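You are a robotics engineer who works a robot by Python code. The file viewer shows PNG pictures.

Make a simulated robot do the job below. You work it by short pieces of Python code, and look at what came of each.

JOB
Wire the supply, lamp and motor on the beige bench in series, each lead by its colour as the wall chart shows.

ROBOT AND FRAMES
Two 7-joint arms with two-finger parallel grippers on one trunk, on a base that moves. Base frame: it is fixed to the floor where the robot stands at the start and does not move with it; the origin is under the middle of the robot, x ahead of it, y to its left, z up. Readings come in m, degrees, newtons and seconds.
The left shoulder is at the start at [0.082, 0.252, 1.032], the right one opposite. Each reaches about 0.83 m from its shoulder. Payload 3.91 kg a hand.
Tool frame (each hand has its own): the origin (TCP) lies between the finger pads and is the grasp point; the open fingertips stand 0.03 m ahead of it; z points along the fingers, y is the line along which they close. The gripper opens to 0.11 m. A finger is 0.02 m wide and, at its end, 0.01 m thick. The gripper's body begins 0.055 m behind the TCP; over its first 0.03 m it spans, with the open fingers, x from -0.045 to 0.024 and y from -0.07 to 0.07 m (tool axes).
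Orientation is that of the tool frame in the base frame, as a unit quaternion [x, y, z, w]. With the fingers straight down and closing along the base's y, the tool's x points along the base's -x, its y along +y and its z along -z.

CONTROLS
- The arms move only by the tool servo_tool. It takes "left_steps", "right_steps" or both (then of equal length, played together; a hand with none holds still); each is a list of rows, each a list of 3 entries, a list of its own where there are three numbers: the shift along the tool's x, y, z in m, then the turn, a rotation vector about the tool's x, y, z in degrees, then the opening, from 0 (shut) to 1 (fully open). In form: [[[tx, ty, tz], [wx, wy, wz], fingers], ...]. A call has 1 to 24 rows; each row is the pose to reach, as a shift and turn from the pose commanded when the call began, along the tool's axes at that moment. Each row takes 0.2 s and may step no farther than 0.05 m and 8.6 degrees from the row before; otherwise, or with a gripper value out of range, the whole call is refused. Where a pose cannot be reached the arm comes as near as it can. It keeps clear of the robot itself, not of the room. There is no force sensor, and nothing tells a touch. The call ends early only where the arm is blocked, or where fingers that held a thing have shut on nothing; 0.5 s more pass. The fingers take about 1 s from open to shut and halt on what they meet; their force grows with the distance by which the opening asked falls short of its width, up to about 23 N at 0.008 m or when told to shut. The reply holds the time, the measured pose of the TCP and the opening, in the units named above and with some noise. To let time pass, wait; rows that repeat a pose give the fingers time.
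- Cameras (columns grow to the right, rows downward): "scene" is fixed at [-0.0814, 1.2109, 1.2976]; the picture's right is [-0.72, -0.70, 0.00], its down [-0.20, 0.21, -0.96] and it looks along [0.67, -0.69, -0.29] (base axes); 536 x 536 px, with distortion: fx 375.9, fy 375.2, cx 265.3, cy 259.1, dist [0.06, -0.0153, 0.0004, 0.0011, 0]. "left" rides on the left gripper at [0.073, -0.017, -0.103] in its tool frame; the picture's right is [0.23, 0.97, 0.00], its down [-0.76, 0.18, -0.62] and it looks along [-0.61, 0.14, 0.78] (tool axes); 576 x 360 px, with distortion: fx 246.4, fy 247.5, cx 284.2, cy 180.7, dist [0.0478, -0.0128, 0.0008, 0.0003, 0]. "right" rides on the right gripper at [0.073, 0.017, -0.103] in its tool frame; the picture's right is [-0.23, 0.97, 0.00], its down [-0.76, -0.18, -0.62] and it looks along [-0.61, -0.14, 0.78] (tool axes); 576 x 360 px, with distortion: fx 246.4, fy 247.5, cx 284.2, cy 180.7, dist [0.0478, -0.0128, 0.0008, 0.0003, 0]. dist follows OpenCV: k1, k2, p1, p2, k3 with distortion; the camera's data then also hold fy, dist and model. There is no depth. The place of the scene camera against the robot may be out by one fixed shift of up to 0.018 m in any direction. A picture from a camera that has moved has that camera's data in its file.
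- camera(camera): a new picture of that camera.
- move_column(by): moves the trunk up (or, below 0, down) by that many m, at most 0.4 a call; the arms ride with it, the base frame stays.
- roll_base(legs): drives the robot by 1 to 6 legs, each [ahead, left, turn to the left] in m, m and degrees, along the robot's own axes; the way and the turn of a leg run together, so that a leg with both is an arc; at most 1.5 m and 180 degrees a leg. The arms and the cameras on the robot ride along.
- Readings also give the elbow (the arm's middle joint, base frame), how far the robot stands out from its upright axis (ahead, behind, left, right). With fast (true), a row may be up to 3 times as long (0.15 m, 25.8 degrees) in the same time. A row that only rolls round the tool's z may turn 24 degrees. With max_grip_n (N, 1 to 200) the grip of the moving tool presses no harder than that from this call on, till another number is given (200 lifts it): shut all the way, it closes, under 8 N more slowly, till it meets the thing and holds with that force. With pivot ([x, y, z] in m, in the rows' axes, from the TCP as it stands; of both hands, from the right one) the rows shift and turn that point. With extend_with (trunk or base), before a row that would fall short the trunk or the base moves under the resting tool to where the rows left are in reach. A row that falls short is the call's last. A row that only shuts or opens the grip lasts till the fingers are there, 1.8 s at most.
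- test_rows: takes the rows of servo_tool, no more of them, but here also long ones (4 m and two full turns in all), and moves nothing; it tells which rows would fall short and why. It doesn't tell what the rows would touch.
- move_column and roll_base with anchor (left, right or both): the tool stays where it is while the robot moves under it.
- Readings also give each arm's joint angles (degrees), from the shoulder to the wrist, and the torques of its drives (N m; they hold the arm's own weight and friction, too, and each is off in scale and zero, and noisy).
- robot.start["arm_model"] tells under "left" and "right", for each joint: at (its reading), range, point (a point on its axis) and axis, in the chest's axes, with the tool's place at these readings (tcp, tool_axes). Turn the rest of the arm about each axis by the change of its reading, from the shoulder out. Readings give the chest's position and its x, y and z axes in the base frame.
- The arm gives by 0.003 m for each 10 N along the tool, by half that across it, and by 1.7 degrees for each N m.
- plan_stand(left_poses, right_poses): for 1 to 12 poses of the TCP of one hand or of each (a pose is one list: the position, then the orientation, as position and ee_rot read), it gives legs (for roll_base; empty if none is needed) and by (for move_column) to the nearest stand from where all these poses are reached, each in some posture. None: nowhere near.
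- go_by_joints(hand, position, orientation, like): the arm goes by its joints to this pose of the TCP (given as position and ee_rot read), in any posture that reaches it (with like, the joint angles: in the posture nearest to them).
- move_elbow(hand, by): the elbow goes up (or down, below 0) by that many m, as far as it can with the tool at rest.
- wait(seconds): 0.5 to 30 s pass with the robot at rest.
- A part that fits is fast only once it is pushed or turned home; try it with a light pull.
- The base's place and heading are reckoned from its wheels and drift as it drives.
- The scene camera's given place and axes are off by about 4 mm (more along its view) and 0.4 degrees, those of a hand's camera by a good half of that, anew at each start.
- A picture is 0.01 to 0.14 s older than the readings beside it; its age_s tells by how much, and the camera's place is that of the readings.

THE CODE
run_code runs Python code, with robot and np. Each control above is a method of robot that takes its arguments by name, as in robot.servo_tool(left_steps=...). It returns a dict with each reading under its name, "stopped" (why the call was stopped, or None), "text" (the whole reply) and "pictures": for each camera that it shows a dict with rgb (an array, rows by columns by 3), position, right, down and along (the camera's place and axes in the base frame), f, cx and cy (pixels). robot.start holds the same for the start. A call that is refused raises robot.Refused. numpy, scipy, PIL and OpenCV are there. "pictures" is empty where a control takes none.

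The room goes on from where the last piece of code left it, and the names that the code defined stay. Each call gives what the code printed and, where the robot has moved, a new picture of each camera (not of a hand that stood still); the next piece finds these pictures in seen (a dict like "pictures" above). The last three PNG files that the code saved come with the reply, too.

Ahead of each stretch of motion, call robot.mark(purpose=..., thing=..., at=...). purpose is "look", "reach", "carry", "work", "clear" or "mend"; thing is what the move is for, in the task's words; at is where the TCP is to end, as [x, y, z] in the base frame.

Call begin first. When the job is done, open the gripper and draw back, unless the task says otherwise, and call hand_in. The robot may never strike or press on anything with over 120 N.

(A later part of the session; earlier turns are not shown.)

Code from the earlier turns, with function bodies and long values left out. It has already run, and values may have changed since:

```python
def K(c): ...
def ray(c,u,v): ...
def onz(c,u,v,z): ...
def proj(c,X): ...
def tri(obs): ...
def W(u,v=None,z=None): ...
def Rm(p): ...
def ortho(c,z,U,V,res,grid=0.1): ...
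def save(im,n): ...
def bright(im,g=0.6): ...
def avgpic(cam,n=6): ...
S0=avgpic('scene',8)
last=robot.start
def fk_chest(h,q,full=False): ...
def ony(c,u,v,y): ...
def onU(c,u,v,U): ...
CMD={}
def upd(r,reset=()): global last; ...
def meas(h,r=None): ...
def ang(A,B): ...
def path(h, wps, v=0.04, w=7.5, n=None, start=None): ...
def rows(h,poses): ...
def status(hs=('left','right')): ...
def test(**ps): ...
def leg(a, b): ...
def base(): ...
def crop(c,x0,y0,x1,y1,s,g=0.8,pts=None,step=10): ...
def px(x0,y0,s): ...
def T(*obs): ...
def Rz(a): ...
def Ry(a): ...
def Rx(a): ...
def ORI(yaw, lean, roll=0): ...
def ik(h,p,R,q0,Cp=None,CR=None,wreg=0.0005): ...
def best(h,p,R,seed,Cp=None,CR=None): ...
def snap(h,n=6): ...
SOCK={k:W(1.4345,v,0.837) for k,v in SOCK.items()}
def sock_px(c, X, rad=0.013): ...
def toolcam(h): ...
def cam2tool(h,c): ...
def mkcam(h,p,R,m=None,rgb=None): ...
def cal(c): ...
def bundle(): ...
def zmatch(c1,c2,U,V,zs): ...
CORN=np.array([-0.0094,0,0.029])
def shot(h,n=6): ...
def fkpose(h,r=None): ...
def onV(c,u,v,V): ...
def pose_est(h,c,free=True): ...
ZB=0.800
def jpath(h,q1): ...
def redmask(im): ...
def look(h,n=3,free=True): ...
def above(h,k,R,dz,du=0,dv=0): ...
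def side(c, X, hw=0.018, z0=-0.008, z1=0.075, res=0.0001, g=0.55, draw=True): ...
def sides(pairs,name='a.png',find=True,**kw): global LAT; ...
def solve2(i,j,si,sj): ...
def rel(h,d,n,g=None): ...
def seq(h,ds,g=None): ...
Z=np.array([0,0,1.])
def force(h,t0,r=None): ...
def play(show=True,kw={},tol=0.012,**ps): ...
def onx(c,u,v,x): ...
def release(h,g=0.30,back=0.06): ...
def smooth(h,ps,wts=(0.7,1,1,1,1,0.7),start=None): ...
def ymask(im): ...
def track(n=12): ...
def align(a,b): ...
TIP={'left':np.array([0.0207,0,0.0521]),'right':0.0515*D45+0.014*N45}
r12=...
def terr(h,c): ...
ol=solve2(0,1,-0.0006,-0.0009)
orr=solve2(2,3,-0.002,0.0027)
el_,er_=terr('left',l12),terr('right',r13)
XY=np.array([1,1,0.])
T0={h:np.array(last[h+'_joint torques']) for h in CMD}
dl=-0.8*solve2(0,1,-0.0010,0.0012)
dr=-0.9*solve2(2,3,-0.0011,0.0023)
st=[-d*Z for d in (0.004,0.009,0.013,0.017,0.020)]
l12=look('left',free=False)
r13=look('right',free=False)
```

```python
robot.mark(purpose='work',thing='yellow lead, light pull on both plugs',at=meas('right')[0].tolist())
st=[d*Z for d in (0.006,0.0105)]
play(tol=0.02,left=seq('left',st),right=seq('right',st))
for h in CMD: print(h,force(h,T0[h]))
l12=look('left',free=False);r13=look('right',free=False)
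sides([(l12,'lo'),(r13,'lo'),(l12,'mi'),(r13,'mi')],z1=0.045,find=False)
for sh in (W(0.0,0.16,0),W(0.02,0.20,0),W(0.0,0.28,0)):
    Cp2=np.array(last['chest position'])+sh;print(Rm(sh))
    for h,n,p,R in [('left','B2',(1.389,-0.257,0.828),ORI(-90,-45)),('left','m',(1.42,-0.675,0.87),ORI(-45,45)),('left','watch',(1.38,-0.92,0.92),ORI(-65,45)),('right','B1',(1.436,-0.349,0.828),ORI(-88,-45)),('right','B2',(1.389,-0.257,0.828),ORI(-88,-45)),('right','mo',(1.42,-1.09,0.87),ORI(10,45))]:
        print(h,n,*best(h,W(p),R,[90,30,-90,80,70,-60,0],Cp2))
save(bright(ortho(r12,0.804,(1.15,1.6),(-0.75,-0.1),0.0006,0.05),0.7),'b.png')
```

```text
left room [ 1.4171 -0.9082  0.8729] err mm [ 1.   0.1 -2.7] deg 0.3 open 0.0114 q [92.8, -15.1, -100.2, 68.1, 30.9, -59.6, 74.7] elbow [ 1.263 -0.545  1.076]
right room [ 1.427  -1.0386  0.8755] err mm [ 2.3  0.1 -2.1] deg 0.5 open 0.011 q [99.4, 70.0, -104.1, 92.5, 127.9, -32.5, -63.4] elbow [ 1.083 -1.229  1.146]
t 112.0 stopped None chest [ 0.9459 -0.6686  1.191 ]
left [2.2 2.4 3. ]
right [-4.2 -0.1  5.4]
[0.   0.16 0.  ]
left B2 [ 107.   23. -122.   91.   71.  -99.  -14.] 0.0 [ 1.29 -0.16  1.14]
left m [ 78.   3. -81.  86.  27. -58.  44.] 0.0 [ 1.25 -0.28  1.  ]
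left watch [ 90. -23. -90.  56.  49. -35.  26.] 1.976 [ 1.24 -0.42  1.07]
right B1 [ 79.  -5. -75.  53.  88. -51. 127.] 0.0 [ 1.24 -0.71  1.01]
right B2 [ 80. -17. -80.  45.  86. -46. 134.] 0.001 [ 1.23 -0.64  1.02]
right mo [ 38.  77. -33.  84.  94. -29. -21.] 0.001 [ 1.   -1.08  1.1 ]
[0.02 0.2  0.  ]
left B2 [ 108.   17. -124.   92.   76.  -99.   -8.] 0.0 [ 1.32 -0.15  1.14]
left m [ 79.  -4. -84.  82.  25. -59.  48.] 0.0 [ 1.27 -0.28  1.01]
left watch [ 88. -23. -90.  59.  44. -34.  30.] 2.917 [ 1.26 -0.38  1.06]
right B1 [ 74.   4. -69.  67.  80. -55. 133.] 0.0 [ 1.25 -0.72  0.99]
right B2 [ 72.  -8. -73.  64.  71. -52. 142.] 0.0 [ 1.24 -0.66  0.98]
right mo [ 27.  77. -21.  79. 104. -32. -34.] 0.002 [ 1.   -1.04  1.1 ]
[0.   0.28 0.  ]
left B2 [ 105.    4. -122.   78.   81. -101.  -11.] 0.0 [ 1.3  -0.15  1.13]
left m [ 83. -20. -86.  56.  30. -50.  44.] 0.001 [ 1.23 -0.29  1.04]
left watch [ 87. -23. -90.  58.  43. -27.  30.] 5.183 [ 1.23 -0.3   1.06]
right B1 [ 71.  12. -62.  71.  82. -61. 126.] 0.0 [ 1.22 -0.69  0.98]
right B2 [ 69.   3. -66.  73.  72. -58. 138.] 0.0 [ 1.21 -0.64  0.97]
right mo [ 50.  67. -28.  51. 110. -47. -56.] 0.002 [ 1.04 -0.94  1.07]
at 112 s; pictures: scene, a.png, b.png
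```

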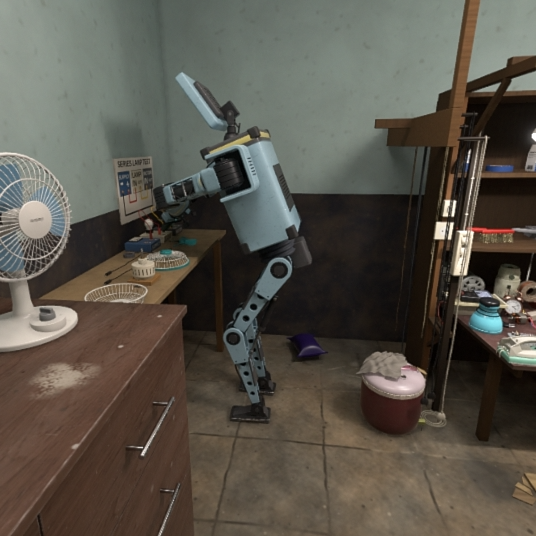

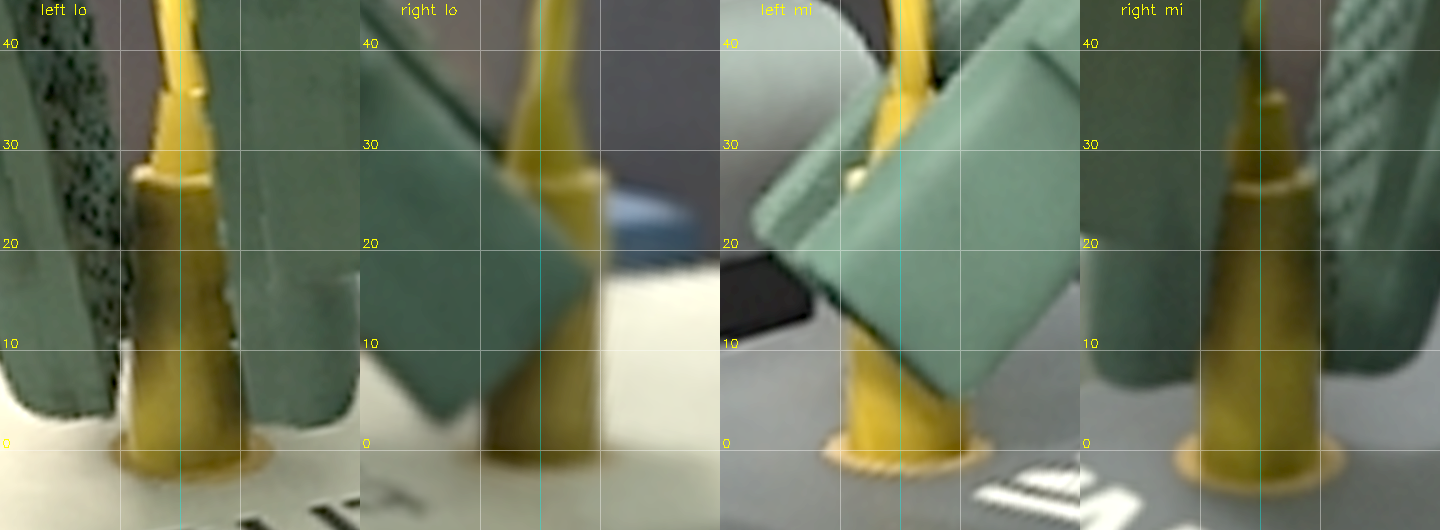

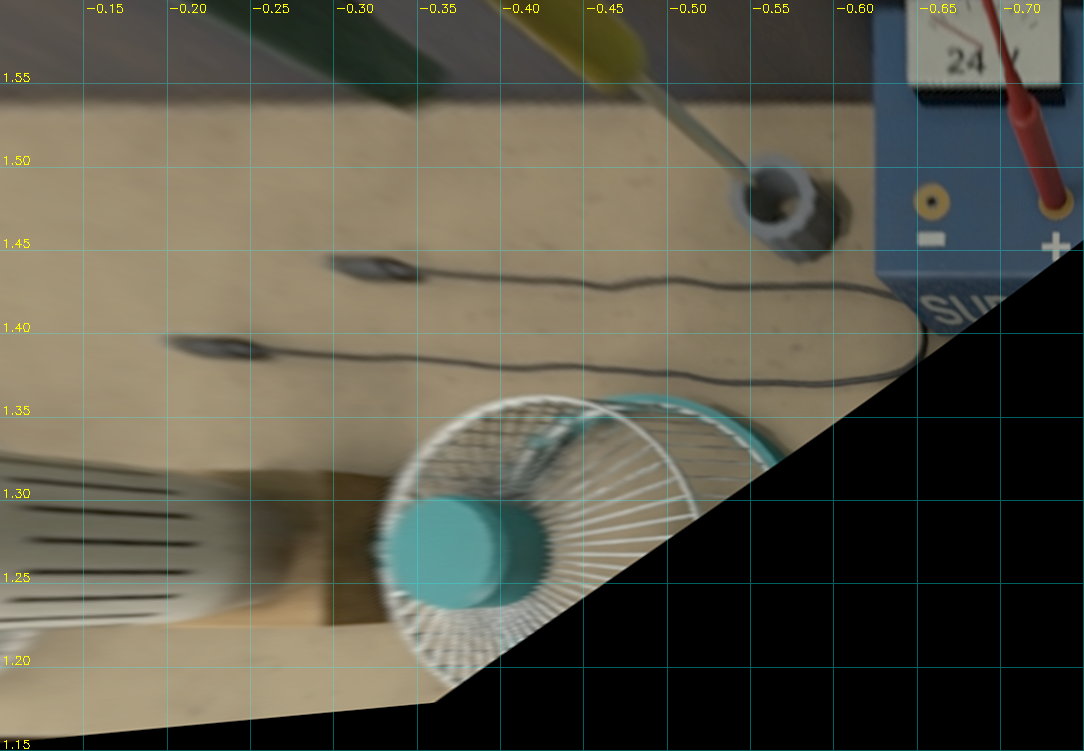

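```python
pl0=release('left');pr0=release('right')
pr1=path('right',[(W(1.33,-1.02,1.0),ORI(35,35),0.3),(W(1.31,-0.76,1.03),ORI(-30,-5),0.3),(W(1.375,-0.48,0.98),ORI(-92,-42),0.3)],start=pr0[-1],w=8.2)
pl1=path('left',[(W(1.32,-0.76,1.02),ORI(-38,35),0.3),(W(1.35,-0.50,1.08),ORI(-60,5),0.3),(W(1.41,-0.27,1.09),ORI(-84,-28),0.3)],start=pl0[-1],n=len(pr1))
print(len(pr1));t=test(left=pl0+pl1,right=pr0+pr1)
save(crop(r12,440,100,576,290,6,0.7),'a.png');save(crop(S0,0,140,100,350,5,0.8),'b.png')
for U in (1.15,1.2,1.25,1.3): print(onU(r12,556,225,U),onU(S0,71,220,U),onU(S0,35,220,U))
```

```text
22
every row is in reach
[1.15   2.9424 1.5706] [1.15   0.2929 1.1494] [1.15   0.3914 1.1684]
[1.2    1.1583 1.2932] [1.2    0.2165 1.1334] [1.2    0.3257 1.1545]
[ 1.25   -0.6258  1.0158] [1.25   0.1401 1.1174] [1.25   0.26   1.1405]
[ 1.3    -2.41    0.7384] [1.3    0.0637 1.1014] [1.3    0.1942 1.1266]
at 112 s; pictures: scene, a.png, b.png
```

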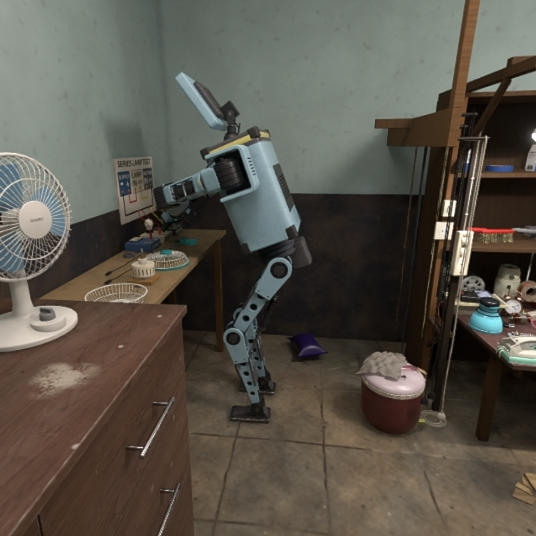

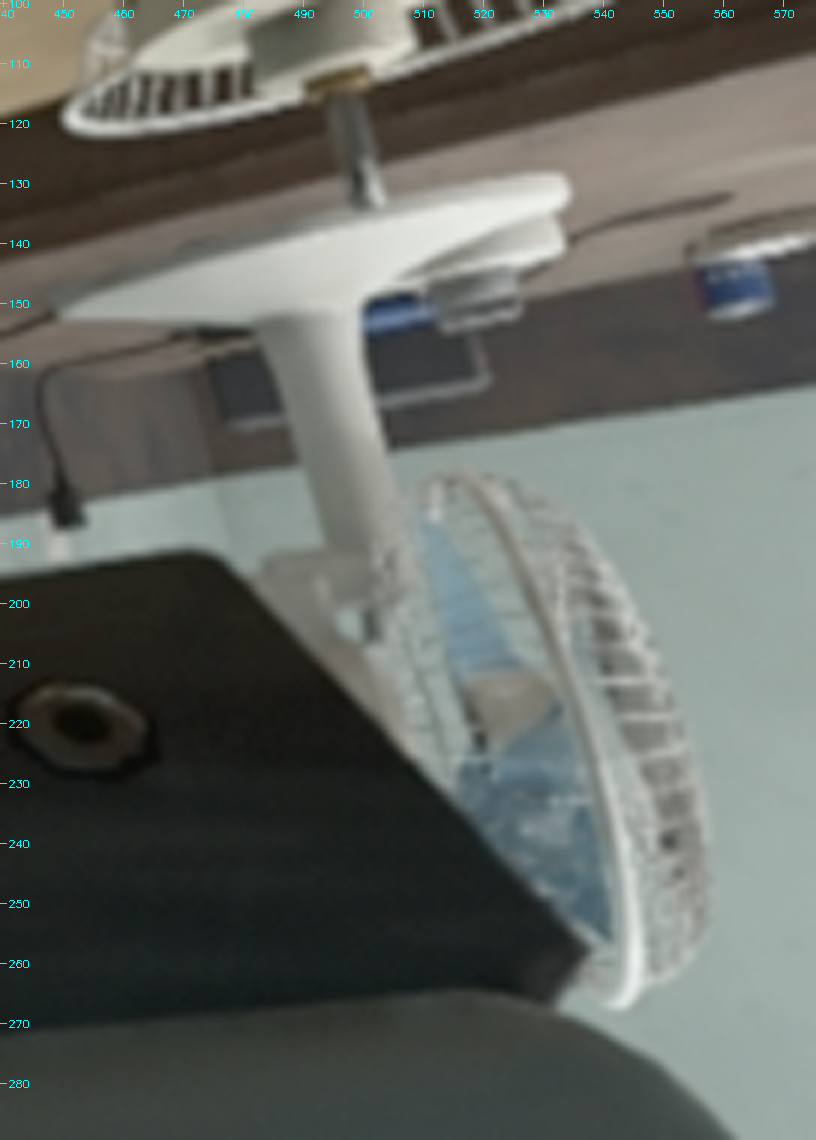

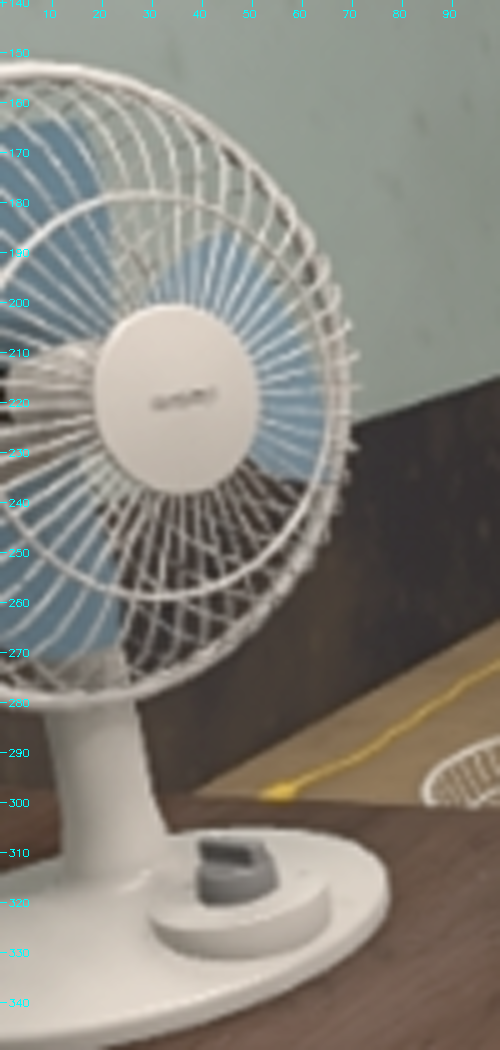

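```python
robot.mark(purpose='clear',thing='yellow lead',at=pr0[-1][0].tolist())
if play(left=pl0,right=pr0):
    lb=look('left');rb=look('right')
    save(np.vstack([bright(lb['rgb'],0.8),bright(rb['rgb'],0.8)]),'a.png')
    robot.mark(purpose='reach',thing='black lead, front plug',at=W(1.389,-0.257,0.828).tolist())
    if play(left=pl1,right=pr1):
        b0=base();print(last['stands out'],b0)
        if b0[1]+0.19+last['stands out'][2]<0.085:
            r=robot.roll_base(legs=[leg(b0,(b0[0]+0.015,b0[1]+0.19,b0[2]))]);upd(r,('left','right'));print(base());status()
```

```text
left room [ 1.3803 -0.8863  0.914 ] err mm [ 1.   0.8 -1.3] deg 0.4 open 0.0332 q [96.6, -10.3, -98.9, 83.9, 31.0, -69.2, 79.5] elbow [ 1.274 -0.519  1.094]
right room [ 1.4017 -1.0728  0.9207] err mm [1.3 0.6 2.8] deg 0.2 open 0.0333 q [102.2, 78.1, -101.2, 96.7, 127.7, -39.5, -63.2] elbow [ 1.042 -1.244  1.161]
t 113.5 stopped None chest [ 0.9449 -0.6678  1.1916]
left room [ 1.4126 -0.2704  1.0909] err mm [ 2.6 -0.4  0.9] deg 0.3 open 0.0332 q [138.5, 54.0, -113.7, 99.0, 86.3, -107.3, -43.0] elbow [ 1.179 -0.172  1.272]
right room [ 1.3773 -0.4815  0.9811] err mm [ 2.3 -1.5  1.1] deg 0.4 open 0.0333 q [106.8, 0.3, -94.4, 81.3, 94.1, -43.8, 167.9] elbow [ 1.288 -0.905  1.154]
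t 118.4 stopped None chest [ 0.945  -0.668   1.1916]
[0.555, 0.28, 0.582, 0.308] (np.float64(0.9116258960788638), np.float64(-0.6674597183339297), -1.7999999999999972)
at 118 s; pictures: scene, right, left, a.png
```

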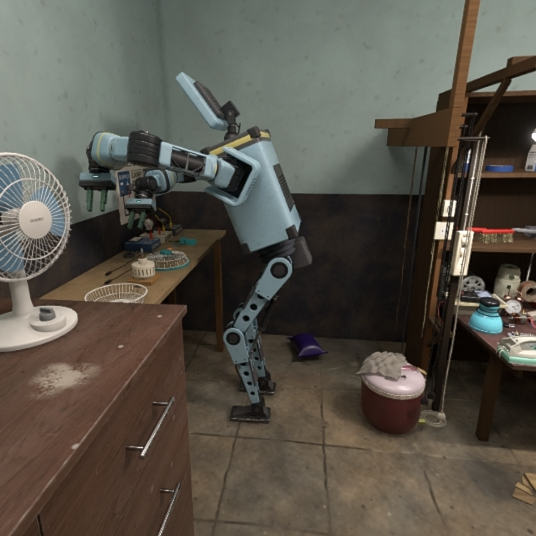

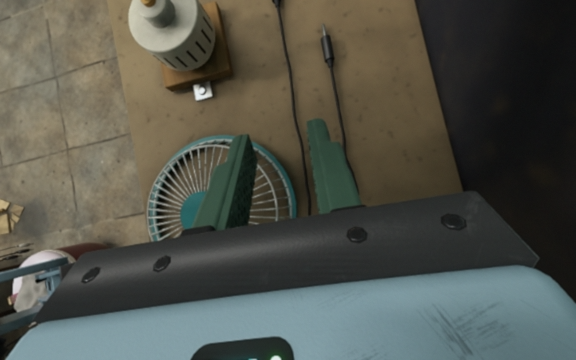

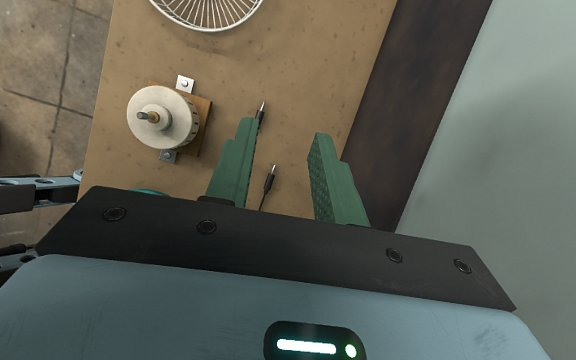

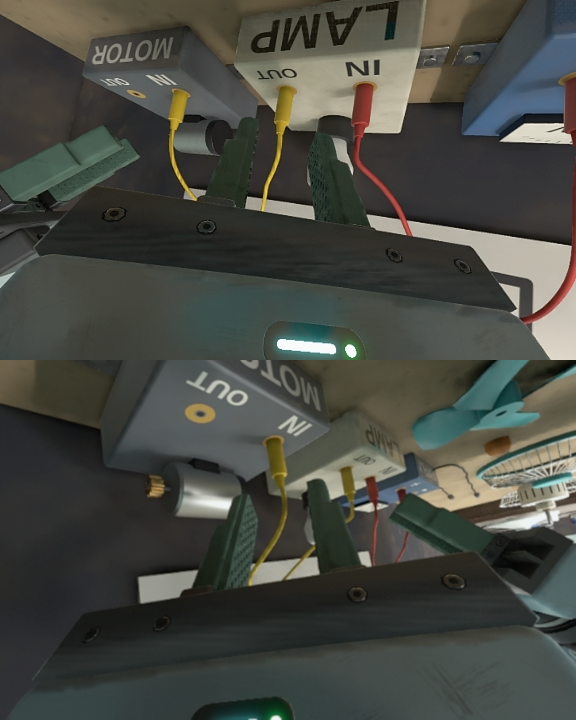

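```python
l13=look('left');r14=look('right')
print('B1 tip',T((l13,(274,164)),(r14,(323,25))),Rm(onz(l13,264,101,0.806)))
sh=W(0.01,0.18,0)
Rp=ORI(-94,-45)
pt=W(1.390,-0.2435,ZB+0.001)-Rp@CORN
t=test(right=path('right',[(pt-sh+0.03*Z,Rp,0.29),(pt-sh,Rp,0.27)],v=0.02))
if 'every row' in t['text']:
    b0=base();r=robot.roll_base(legs=[leg(b0,(b0[0]+0.01,b0[1]+0.18,b0[2]))]);upd(r,('left','right'));print(base());status()
    r15=look('right')
    save(bright(ortho(r15,ZB+0.006,(1.28,1.48),(-0.40,-0.15),0.0002,0.01),0.7),'c.png')
```

```text
B1 tip (array([ 1.4365, -0.2994,  0.8047]), [0.0007, 0.0007]) [ 1.3905 -0.2082  0.806 ]
every row is in reach
(np.float64(0.9196911794441799), np.float64(-0.4894455582110979), -1.6999999999999957)
left room [ 1.4236 -0.0916  1.0894] err mm [0. 0. 0.] deg 0.0 open 0.0332 q [138.5, 54.0, -113.7, 99.1, 86.3, -107.3, -42.8] elbow [1.191 0.009 1.272]
right room [ 1.3861 -0.3032  0.9806] err mm [0. 0. 0.] deg 0.0 open 0.0333 q [106.6, 0.6, -94.4, 81.7, 93.8, -43.4, 167.9] elbow [ 1.296 -0.725  1.15 ]
t 120.9 stopped None chest [ 0.9553 -0.4904  1.1906]
at 121 s; pictures: scene, right, left, c.png
```

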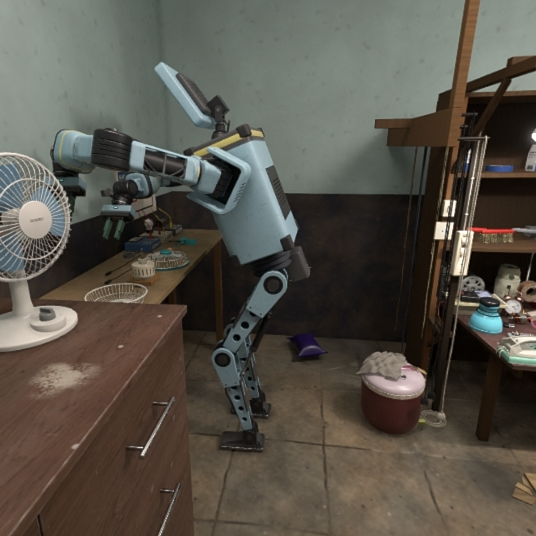

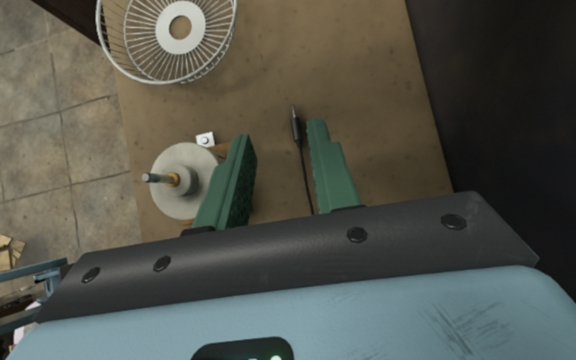

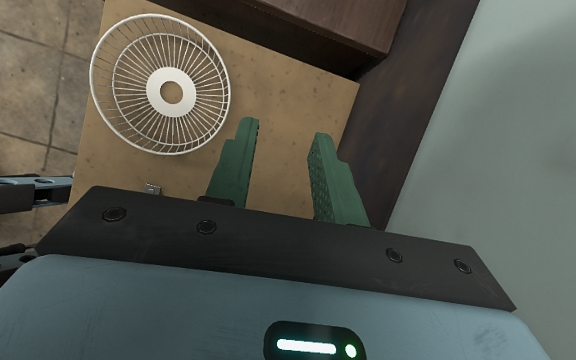

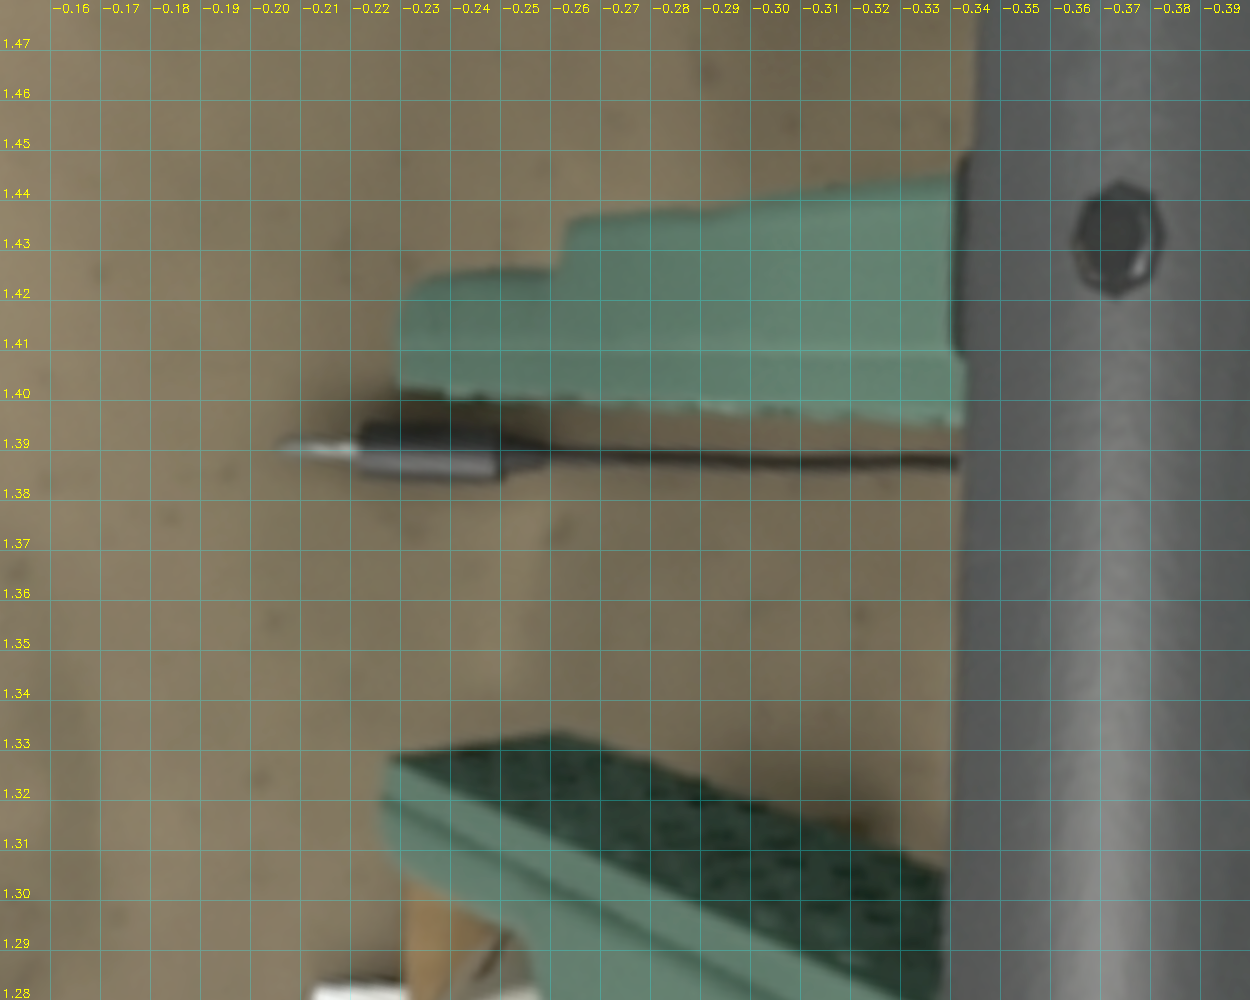

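```python
Rp=ORI(-93,-45)
pt=W(1.3888,-0.2408,ZB+0.001)-Rp@CORN
CMD['right'][0]=r15['tp']
pr=path('right',[(pt+0.03*Z,Rp,0.29)],v=0.03)
pr+=path('right',[(pt,Rp,0.27)],n=3,start=pr[-1])
t=test(right=pr)
if 'every row' in t['text']:
    play(right=pr);print(last['right_joint torques'])
    r16=look('right')
    save(crop(r16,230,80,340,200,8,0.7,pts=[W(1.390,-0.222,0.806),W(1.389,-0.2505,0.806)]),'a.png')
```

```text
every row is in reach
right room [ 1.3873 -0.2552  0.8284] err mm [-0.8 -0.6  0.2] deg 0.2 open 0.0302 q [87.7, -10.7, -97.9, 58.7, 91.0, -33.1, 152.1] elbow [ 1.259 -0.663  1.05 ]
t 123.1 stopped None chest [ 0.9552 -0.4908  1.1907]
[16.87, -4.85, 6.24, 3.52, 0.12, 0.63, 0.07]
at 123 s; pictures: scene, right, a.png
```

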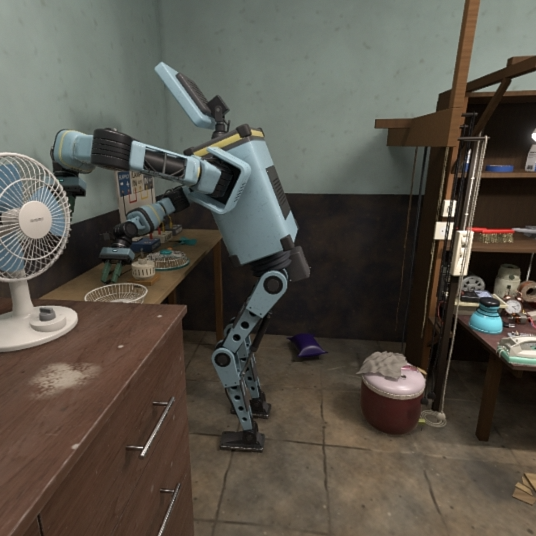

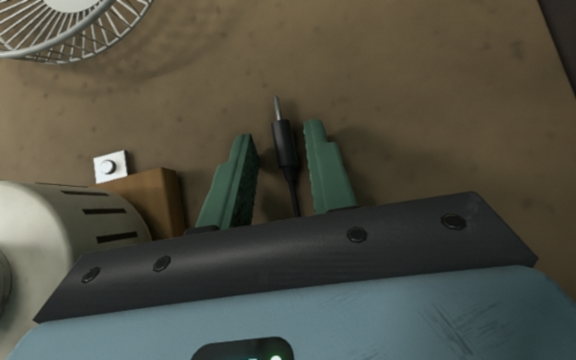

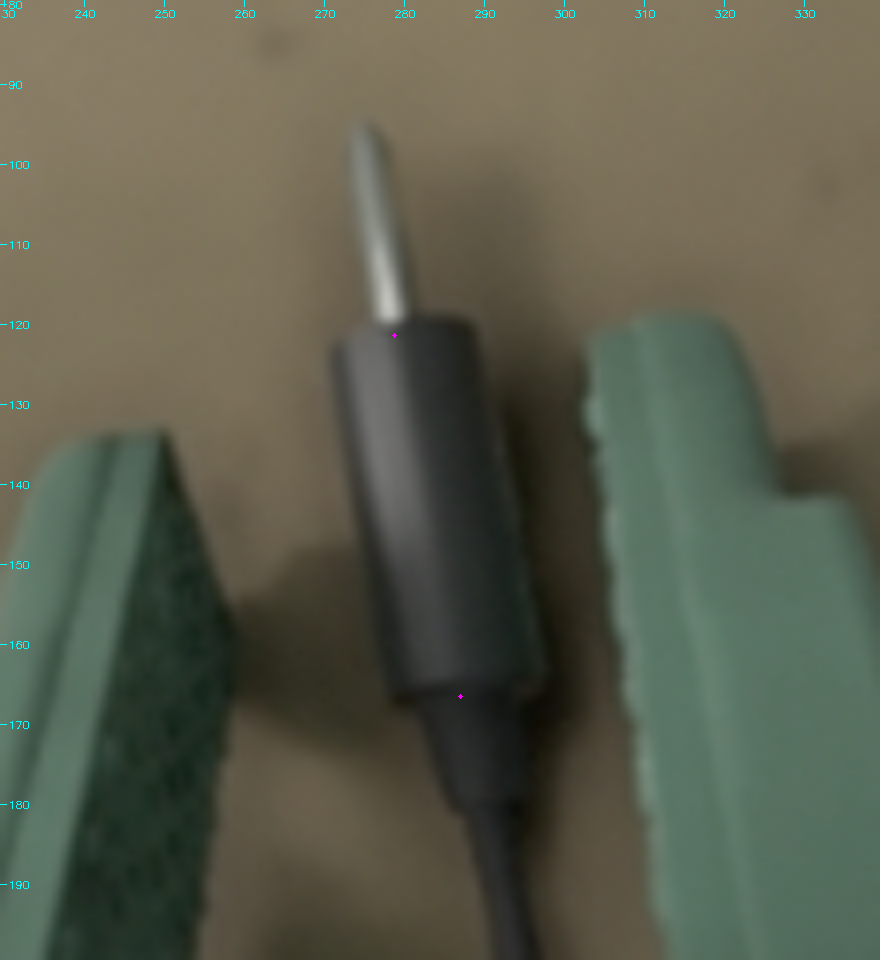

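```python
play(right=[(pt,Rp,0.0)])
r17=look('right');save(crop(r17,230,80,340,200,8,0.7),'a.png')
if 0.0095<last['right_opening']<0.0125:
    pr=smooth('right',path('right',[(W(1.39,-0.275,0.89),ORI(-91,-43),0),(W(1.385,-0.38,1.04),ORI(-70,-25),0),(W(1.335,-0.55,1.15),ORI(-20,10),0)],v=0.046,w=8),wts=(1,1,1))
    print(len(pr));t=test(right=pr)
    if 'every row' in t['text']:
        robot.mark(purpose='carry',thing='black lead',at=W(1.325,-0.73,1.15).tolist())
        if play(right=pr):
            b0=base();r=robot.roll_base(legs=[leg(b0,(b0[0]-0.01,b0[1]-0.18,b0[2]))]);upd(r,('left','right'));print(base());status()
            l14=look('left')
            save(bright(ortho(l14,ZB+0.006,(1.33,1.53),(-0.45,-0.20),0.0002,0.01),0.7),'c.png')
```

```text
right room [ 1.3873 -0.2552  0.8286] err mm [-0.7 -0.5  0.4] deg 0.2 open 0.0113 q [87.7, -10.7, -97.9, 58.7, 91.0, -33.1, 152.2] elbow [ 1.259 -0.663  1.05 ]
t 123.9 stopped None chest [ 0.9552 -0.4908  1.1907]
16
every row is in reach
right room [ 1.3364 -0.5527  1.1505] err mm [ 1.4 -2.7  0.5] deg 0.3 open 0.0113 q [134.3, 21.4, -87.6, 108.5, 104.0, -96.0, 105.6] elbow [ 1.261 -0.847  1.309]
t 127.5 stopped None chest [ 0.9553 -0.4907  1.1907]
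(np.float64(0.9138812267872203), np.float64(-0.6684763221879182), -2.0)
left room [ 1.4151 -0.2697  1.0909] err mm [0. 0. 0.] deg 0.0 open 0.0332 q [138.5, 54.0, -113.7, 99.1, 86.3, -107.3, -42.8] elbow [ 1.18  -0.17   1.271]
right room [ 1.3263 -0.7302  1.1499] err mm [0. 0. 0.] deg 0.0 open 0.0113 q [134.3, 21.4, -87.6, 108.4, 104.0, -96.0, 105.7] elbow [ 1.25  -1.023  1.307]
t 129.8 stopped None chest [ 0.9454 -0.6693  1.1902]
at 130 s; pictures: scene, right, left, a.png, c.png
```

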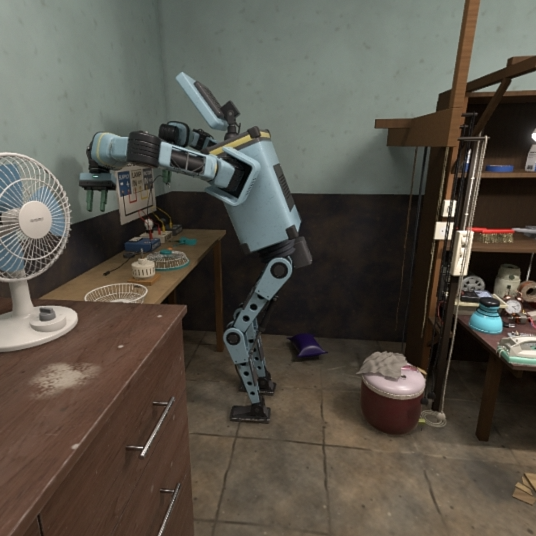

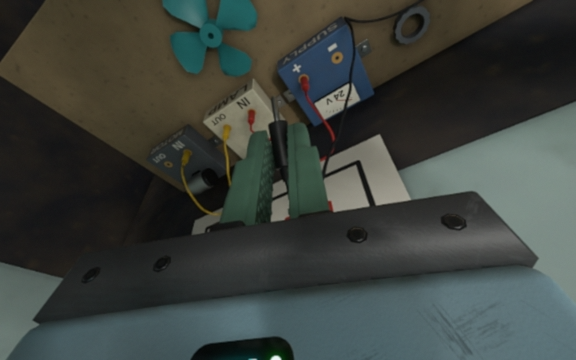

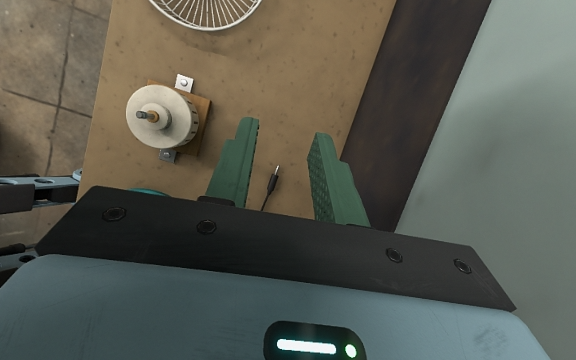

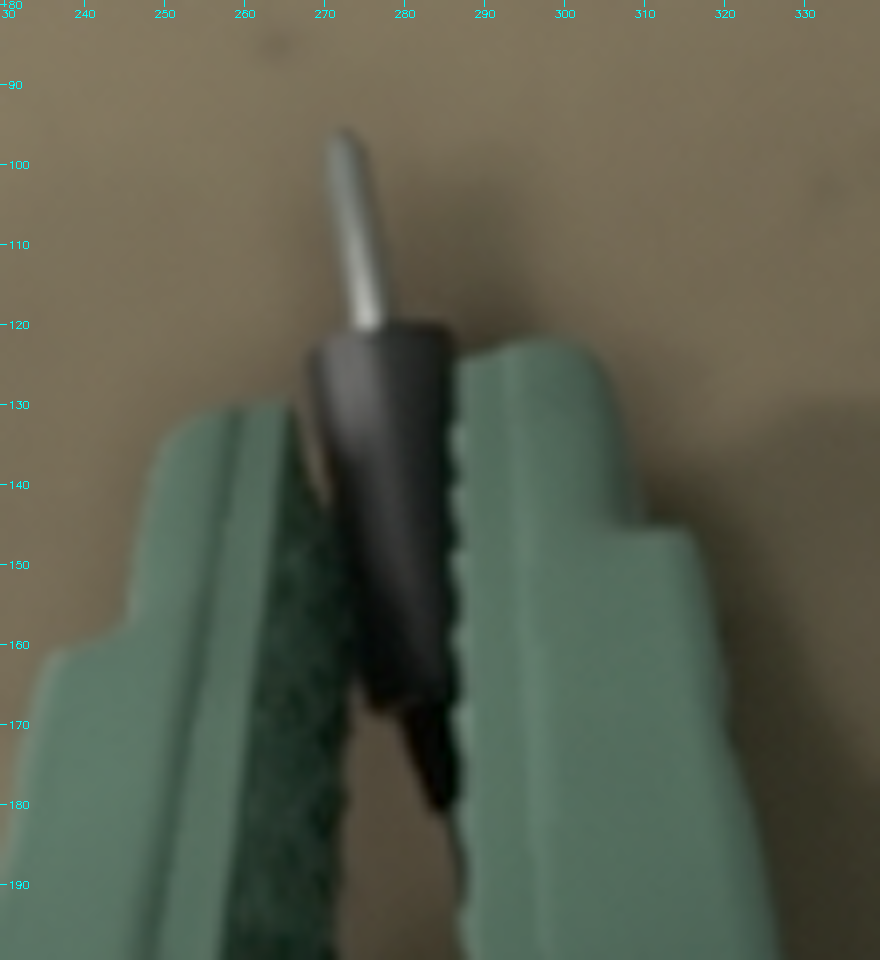

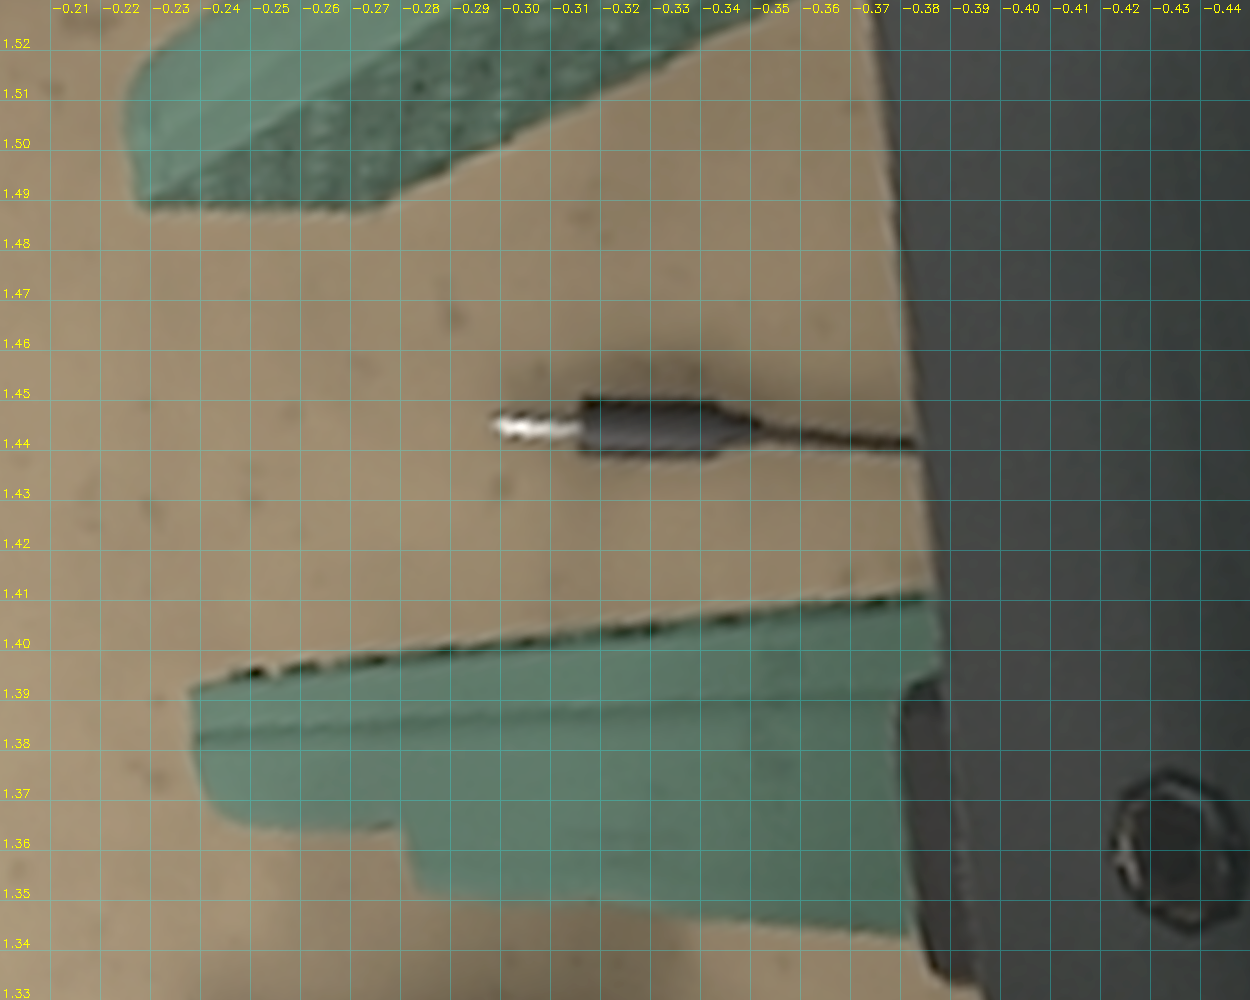

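```python
r18=look('right')
for k in ('m','mo'): print(k,sock_px(r18,SOCK[k]),Rm(SOCK[k]))
Rp=ORI(-89,-45)
pt=W(1.4442,-0.3355,ZB+0.001)-Rp@CORN
CMD['left'][0]=l14['tp'];CMD['right'][0]=r18['tp']
pl=path('left',[(pt+0.03*Z,Rp,0.29)],v=0.035)
pl+=path('left',[(pt,Rp,0.27)],n=3,start=pl[-1])
t=test(left=pl)
if 'every row' in t['text']:
    robot.mark(purpose='reach',thing='black lead, second plug',at=pt.tolist())
    play(left=pl);print(last['left_joint torques'])
    l15=look('left')
    save(crop(l15,230,80,340,200,8,0.7,pts=[W(1.4445,-0.316,0.806),W(1.4442,-0.3445,0.806)]),'a.png')
```

```text
m (array([336.7092,  57.3844]), array([ 1.4367, -0.6889,  0.8406]), np.float64(0.008699869236763375)) [ 1.4352 -0.6886  0.8406]
mo (array([167.9639, 163.9614]), array([ 1.4376, -1.0884,  0.8406]), np.float64(0.008907408277954462)) [ 1.4357 -1.0871  0.8406]
every row is in reach
left room [ 1.4424 -0.3507  0.8279] err mm [-2.1 -1.4 -0.3] deg 0.1 open 0.03 q [107.1, 27.4, -124.0, 80.5, 68.9, -93.4, -26.4] elbow [ 1.281 -0.296  1.143]
t 132.7 stopped None chest [ 0.945  -0.6694  1.1921]
[18.35, 1.02, 5.41, 0.25, -0.26, -0.37, 0.01]
at 133 s; pictures: scene, left, a.png
```

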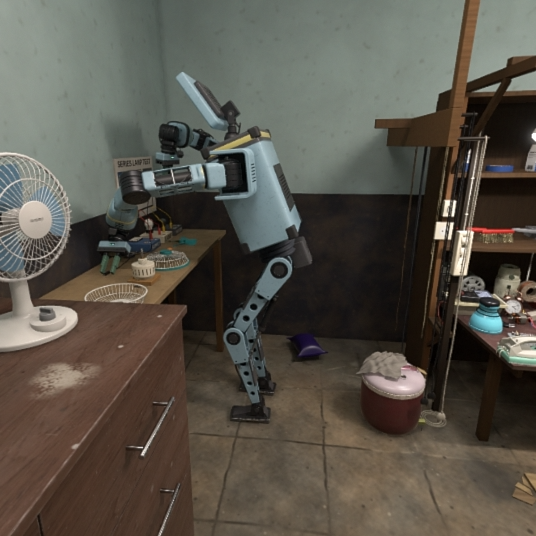

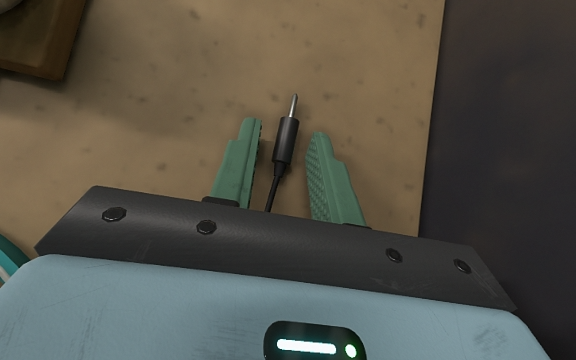

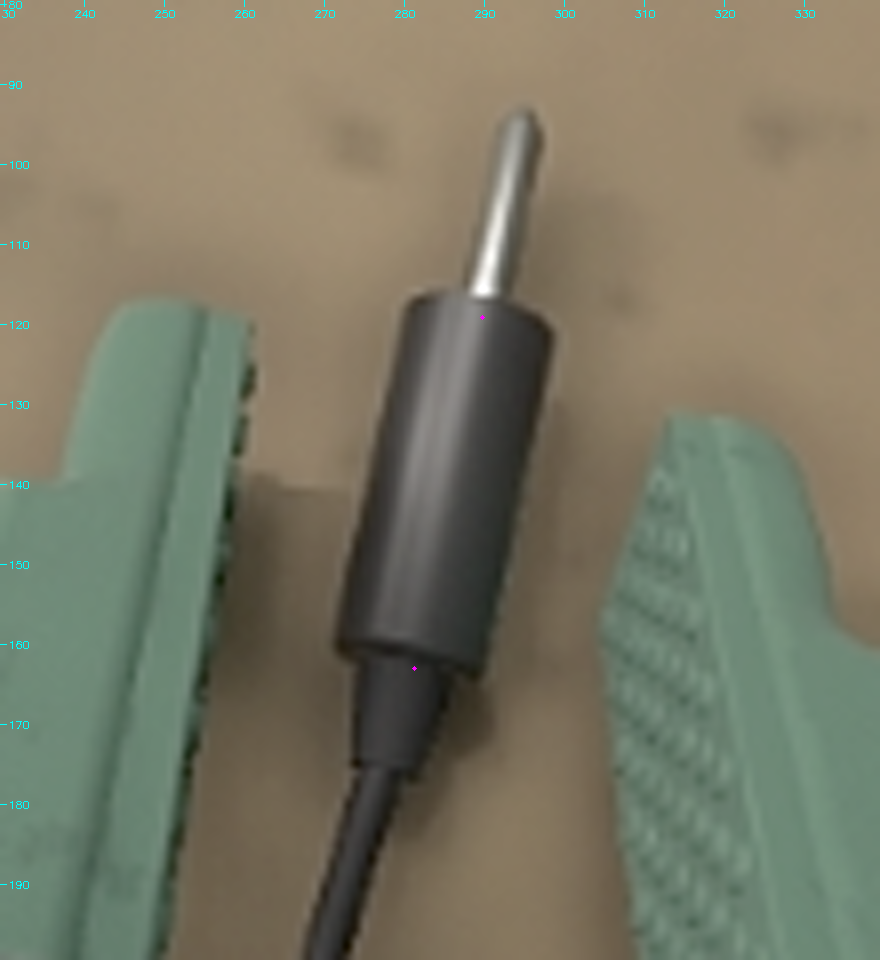

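```python
play(left=[(pt,Rp,0.0)])
l16=look('left');save(crop(l16,230,80,340,200,8,0.7),'a.png')
k=px(230,80,8);X=onz(r17,*k(343,128),ZB+0.0065);TIP['right']=r17['tR'].T@(X-r17['tp']);print(TIP['right'])
X=onz(l15,*k(526,105),ZB+0.0065);TIP['left']=(l15['tR'].T@(X-l15['tp']))*[1,0,1];print(TIP['left'])
for k_ in SOCK: SOCK[k_]=SOCK[k_]+W(0.001,-0.0005,0)
RL=ORI(-40,45);RR=ORI(40,45)
if 0.0095<last['left_opening']<0.0125:
    pl=path('left',[(W(1.44,-0.365,0.89),ORI(-87,-43),0),(W(1.38,-0.44,1.14),ORI(-65,5),0)],n=9)
    pr=path('right',[(W(1.34,-0.86,1.17),ORI(20,25),0)],n=9)
    pl+=path('left',[(above('left','m',RL,0.23,-0.015),RL,0)],n=9,start=pl[-1])
    pr+=path('right',[(above('right','mo',RR,0.23,-0.015),RR,0)],n=9,start=pr[-1])
    pl=smooth('left',pl,(1,1,1,1));pr=smooth('right',pr,(1,1,1,1))
    t=test(left=pl,right=pr)
    if 'every row' in t['text']:
        robot.mark(purpose='carry',thing='black lead to supply - and motor OUT',at=above('right','mo',RR,0.012).tolist())
        play(left=pl,right=pr)
        S=avgpic('scene',1);save(crop(S,100,140,230,290,7,0.6),'b.png')
```

```text
left room [ 1.4423 -0.3509  0.8279] err mm [-2.1 -1.6 -0.3] deg 0.1 open 0.0111 q [107.1, 27.4, -124.0, 80.6, 68.9, -93.4, -26.4] elbow [ 1.281 -0.296  1.143]
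t 133.2 stopped None chest [ 0.9452 -0.6695  1.1921]
[ 0.0202 -0.0004  0.0504]
[0.0212 0.     0.052 ]
every row is in reach
left room [ 1.4035 -0.6758  1.1237] err mm [-1.  -0.7  1.3] deg 0.3 open 0.0111 q [127.0, 30.9, -93.1, 118.6, 66.3, -60.5, 59.7] elbow [ 1.267 -0.282  1.263]
right room [ 1.4041 -1.1041  1.1203] err mm [-1.  -3.1 -0.3] deg 0.3 open 0.0113 q [114.3, 85.0, -80.7, 104.3, 110.9, -59.9, -25.0] elbow [ 1.003 -1.251  1.191]
t 137.8 stopped None chest [ 0.9454 -0.6694  1.1919]
at 138 s; pictures: scene, right, left, a.png, b.png
```

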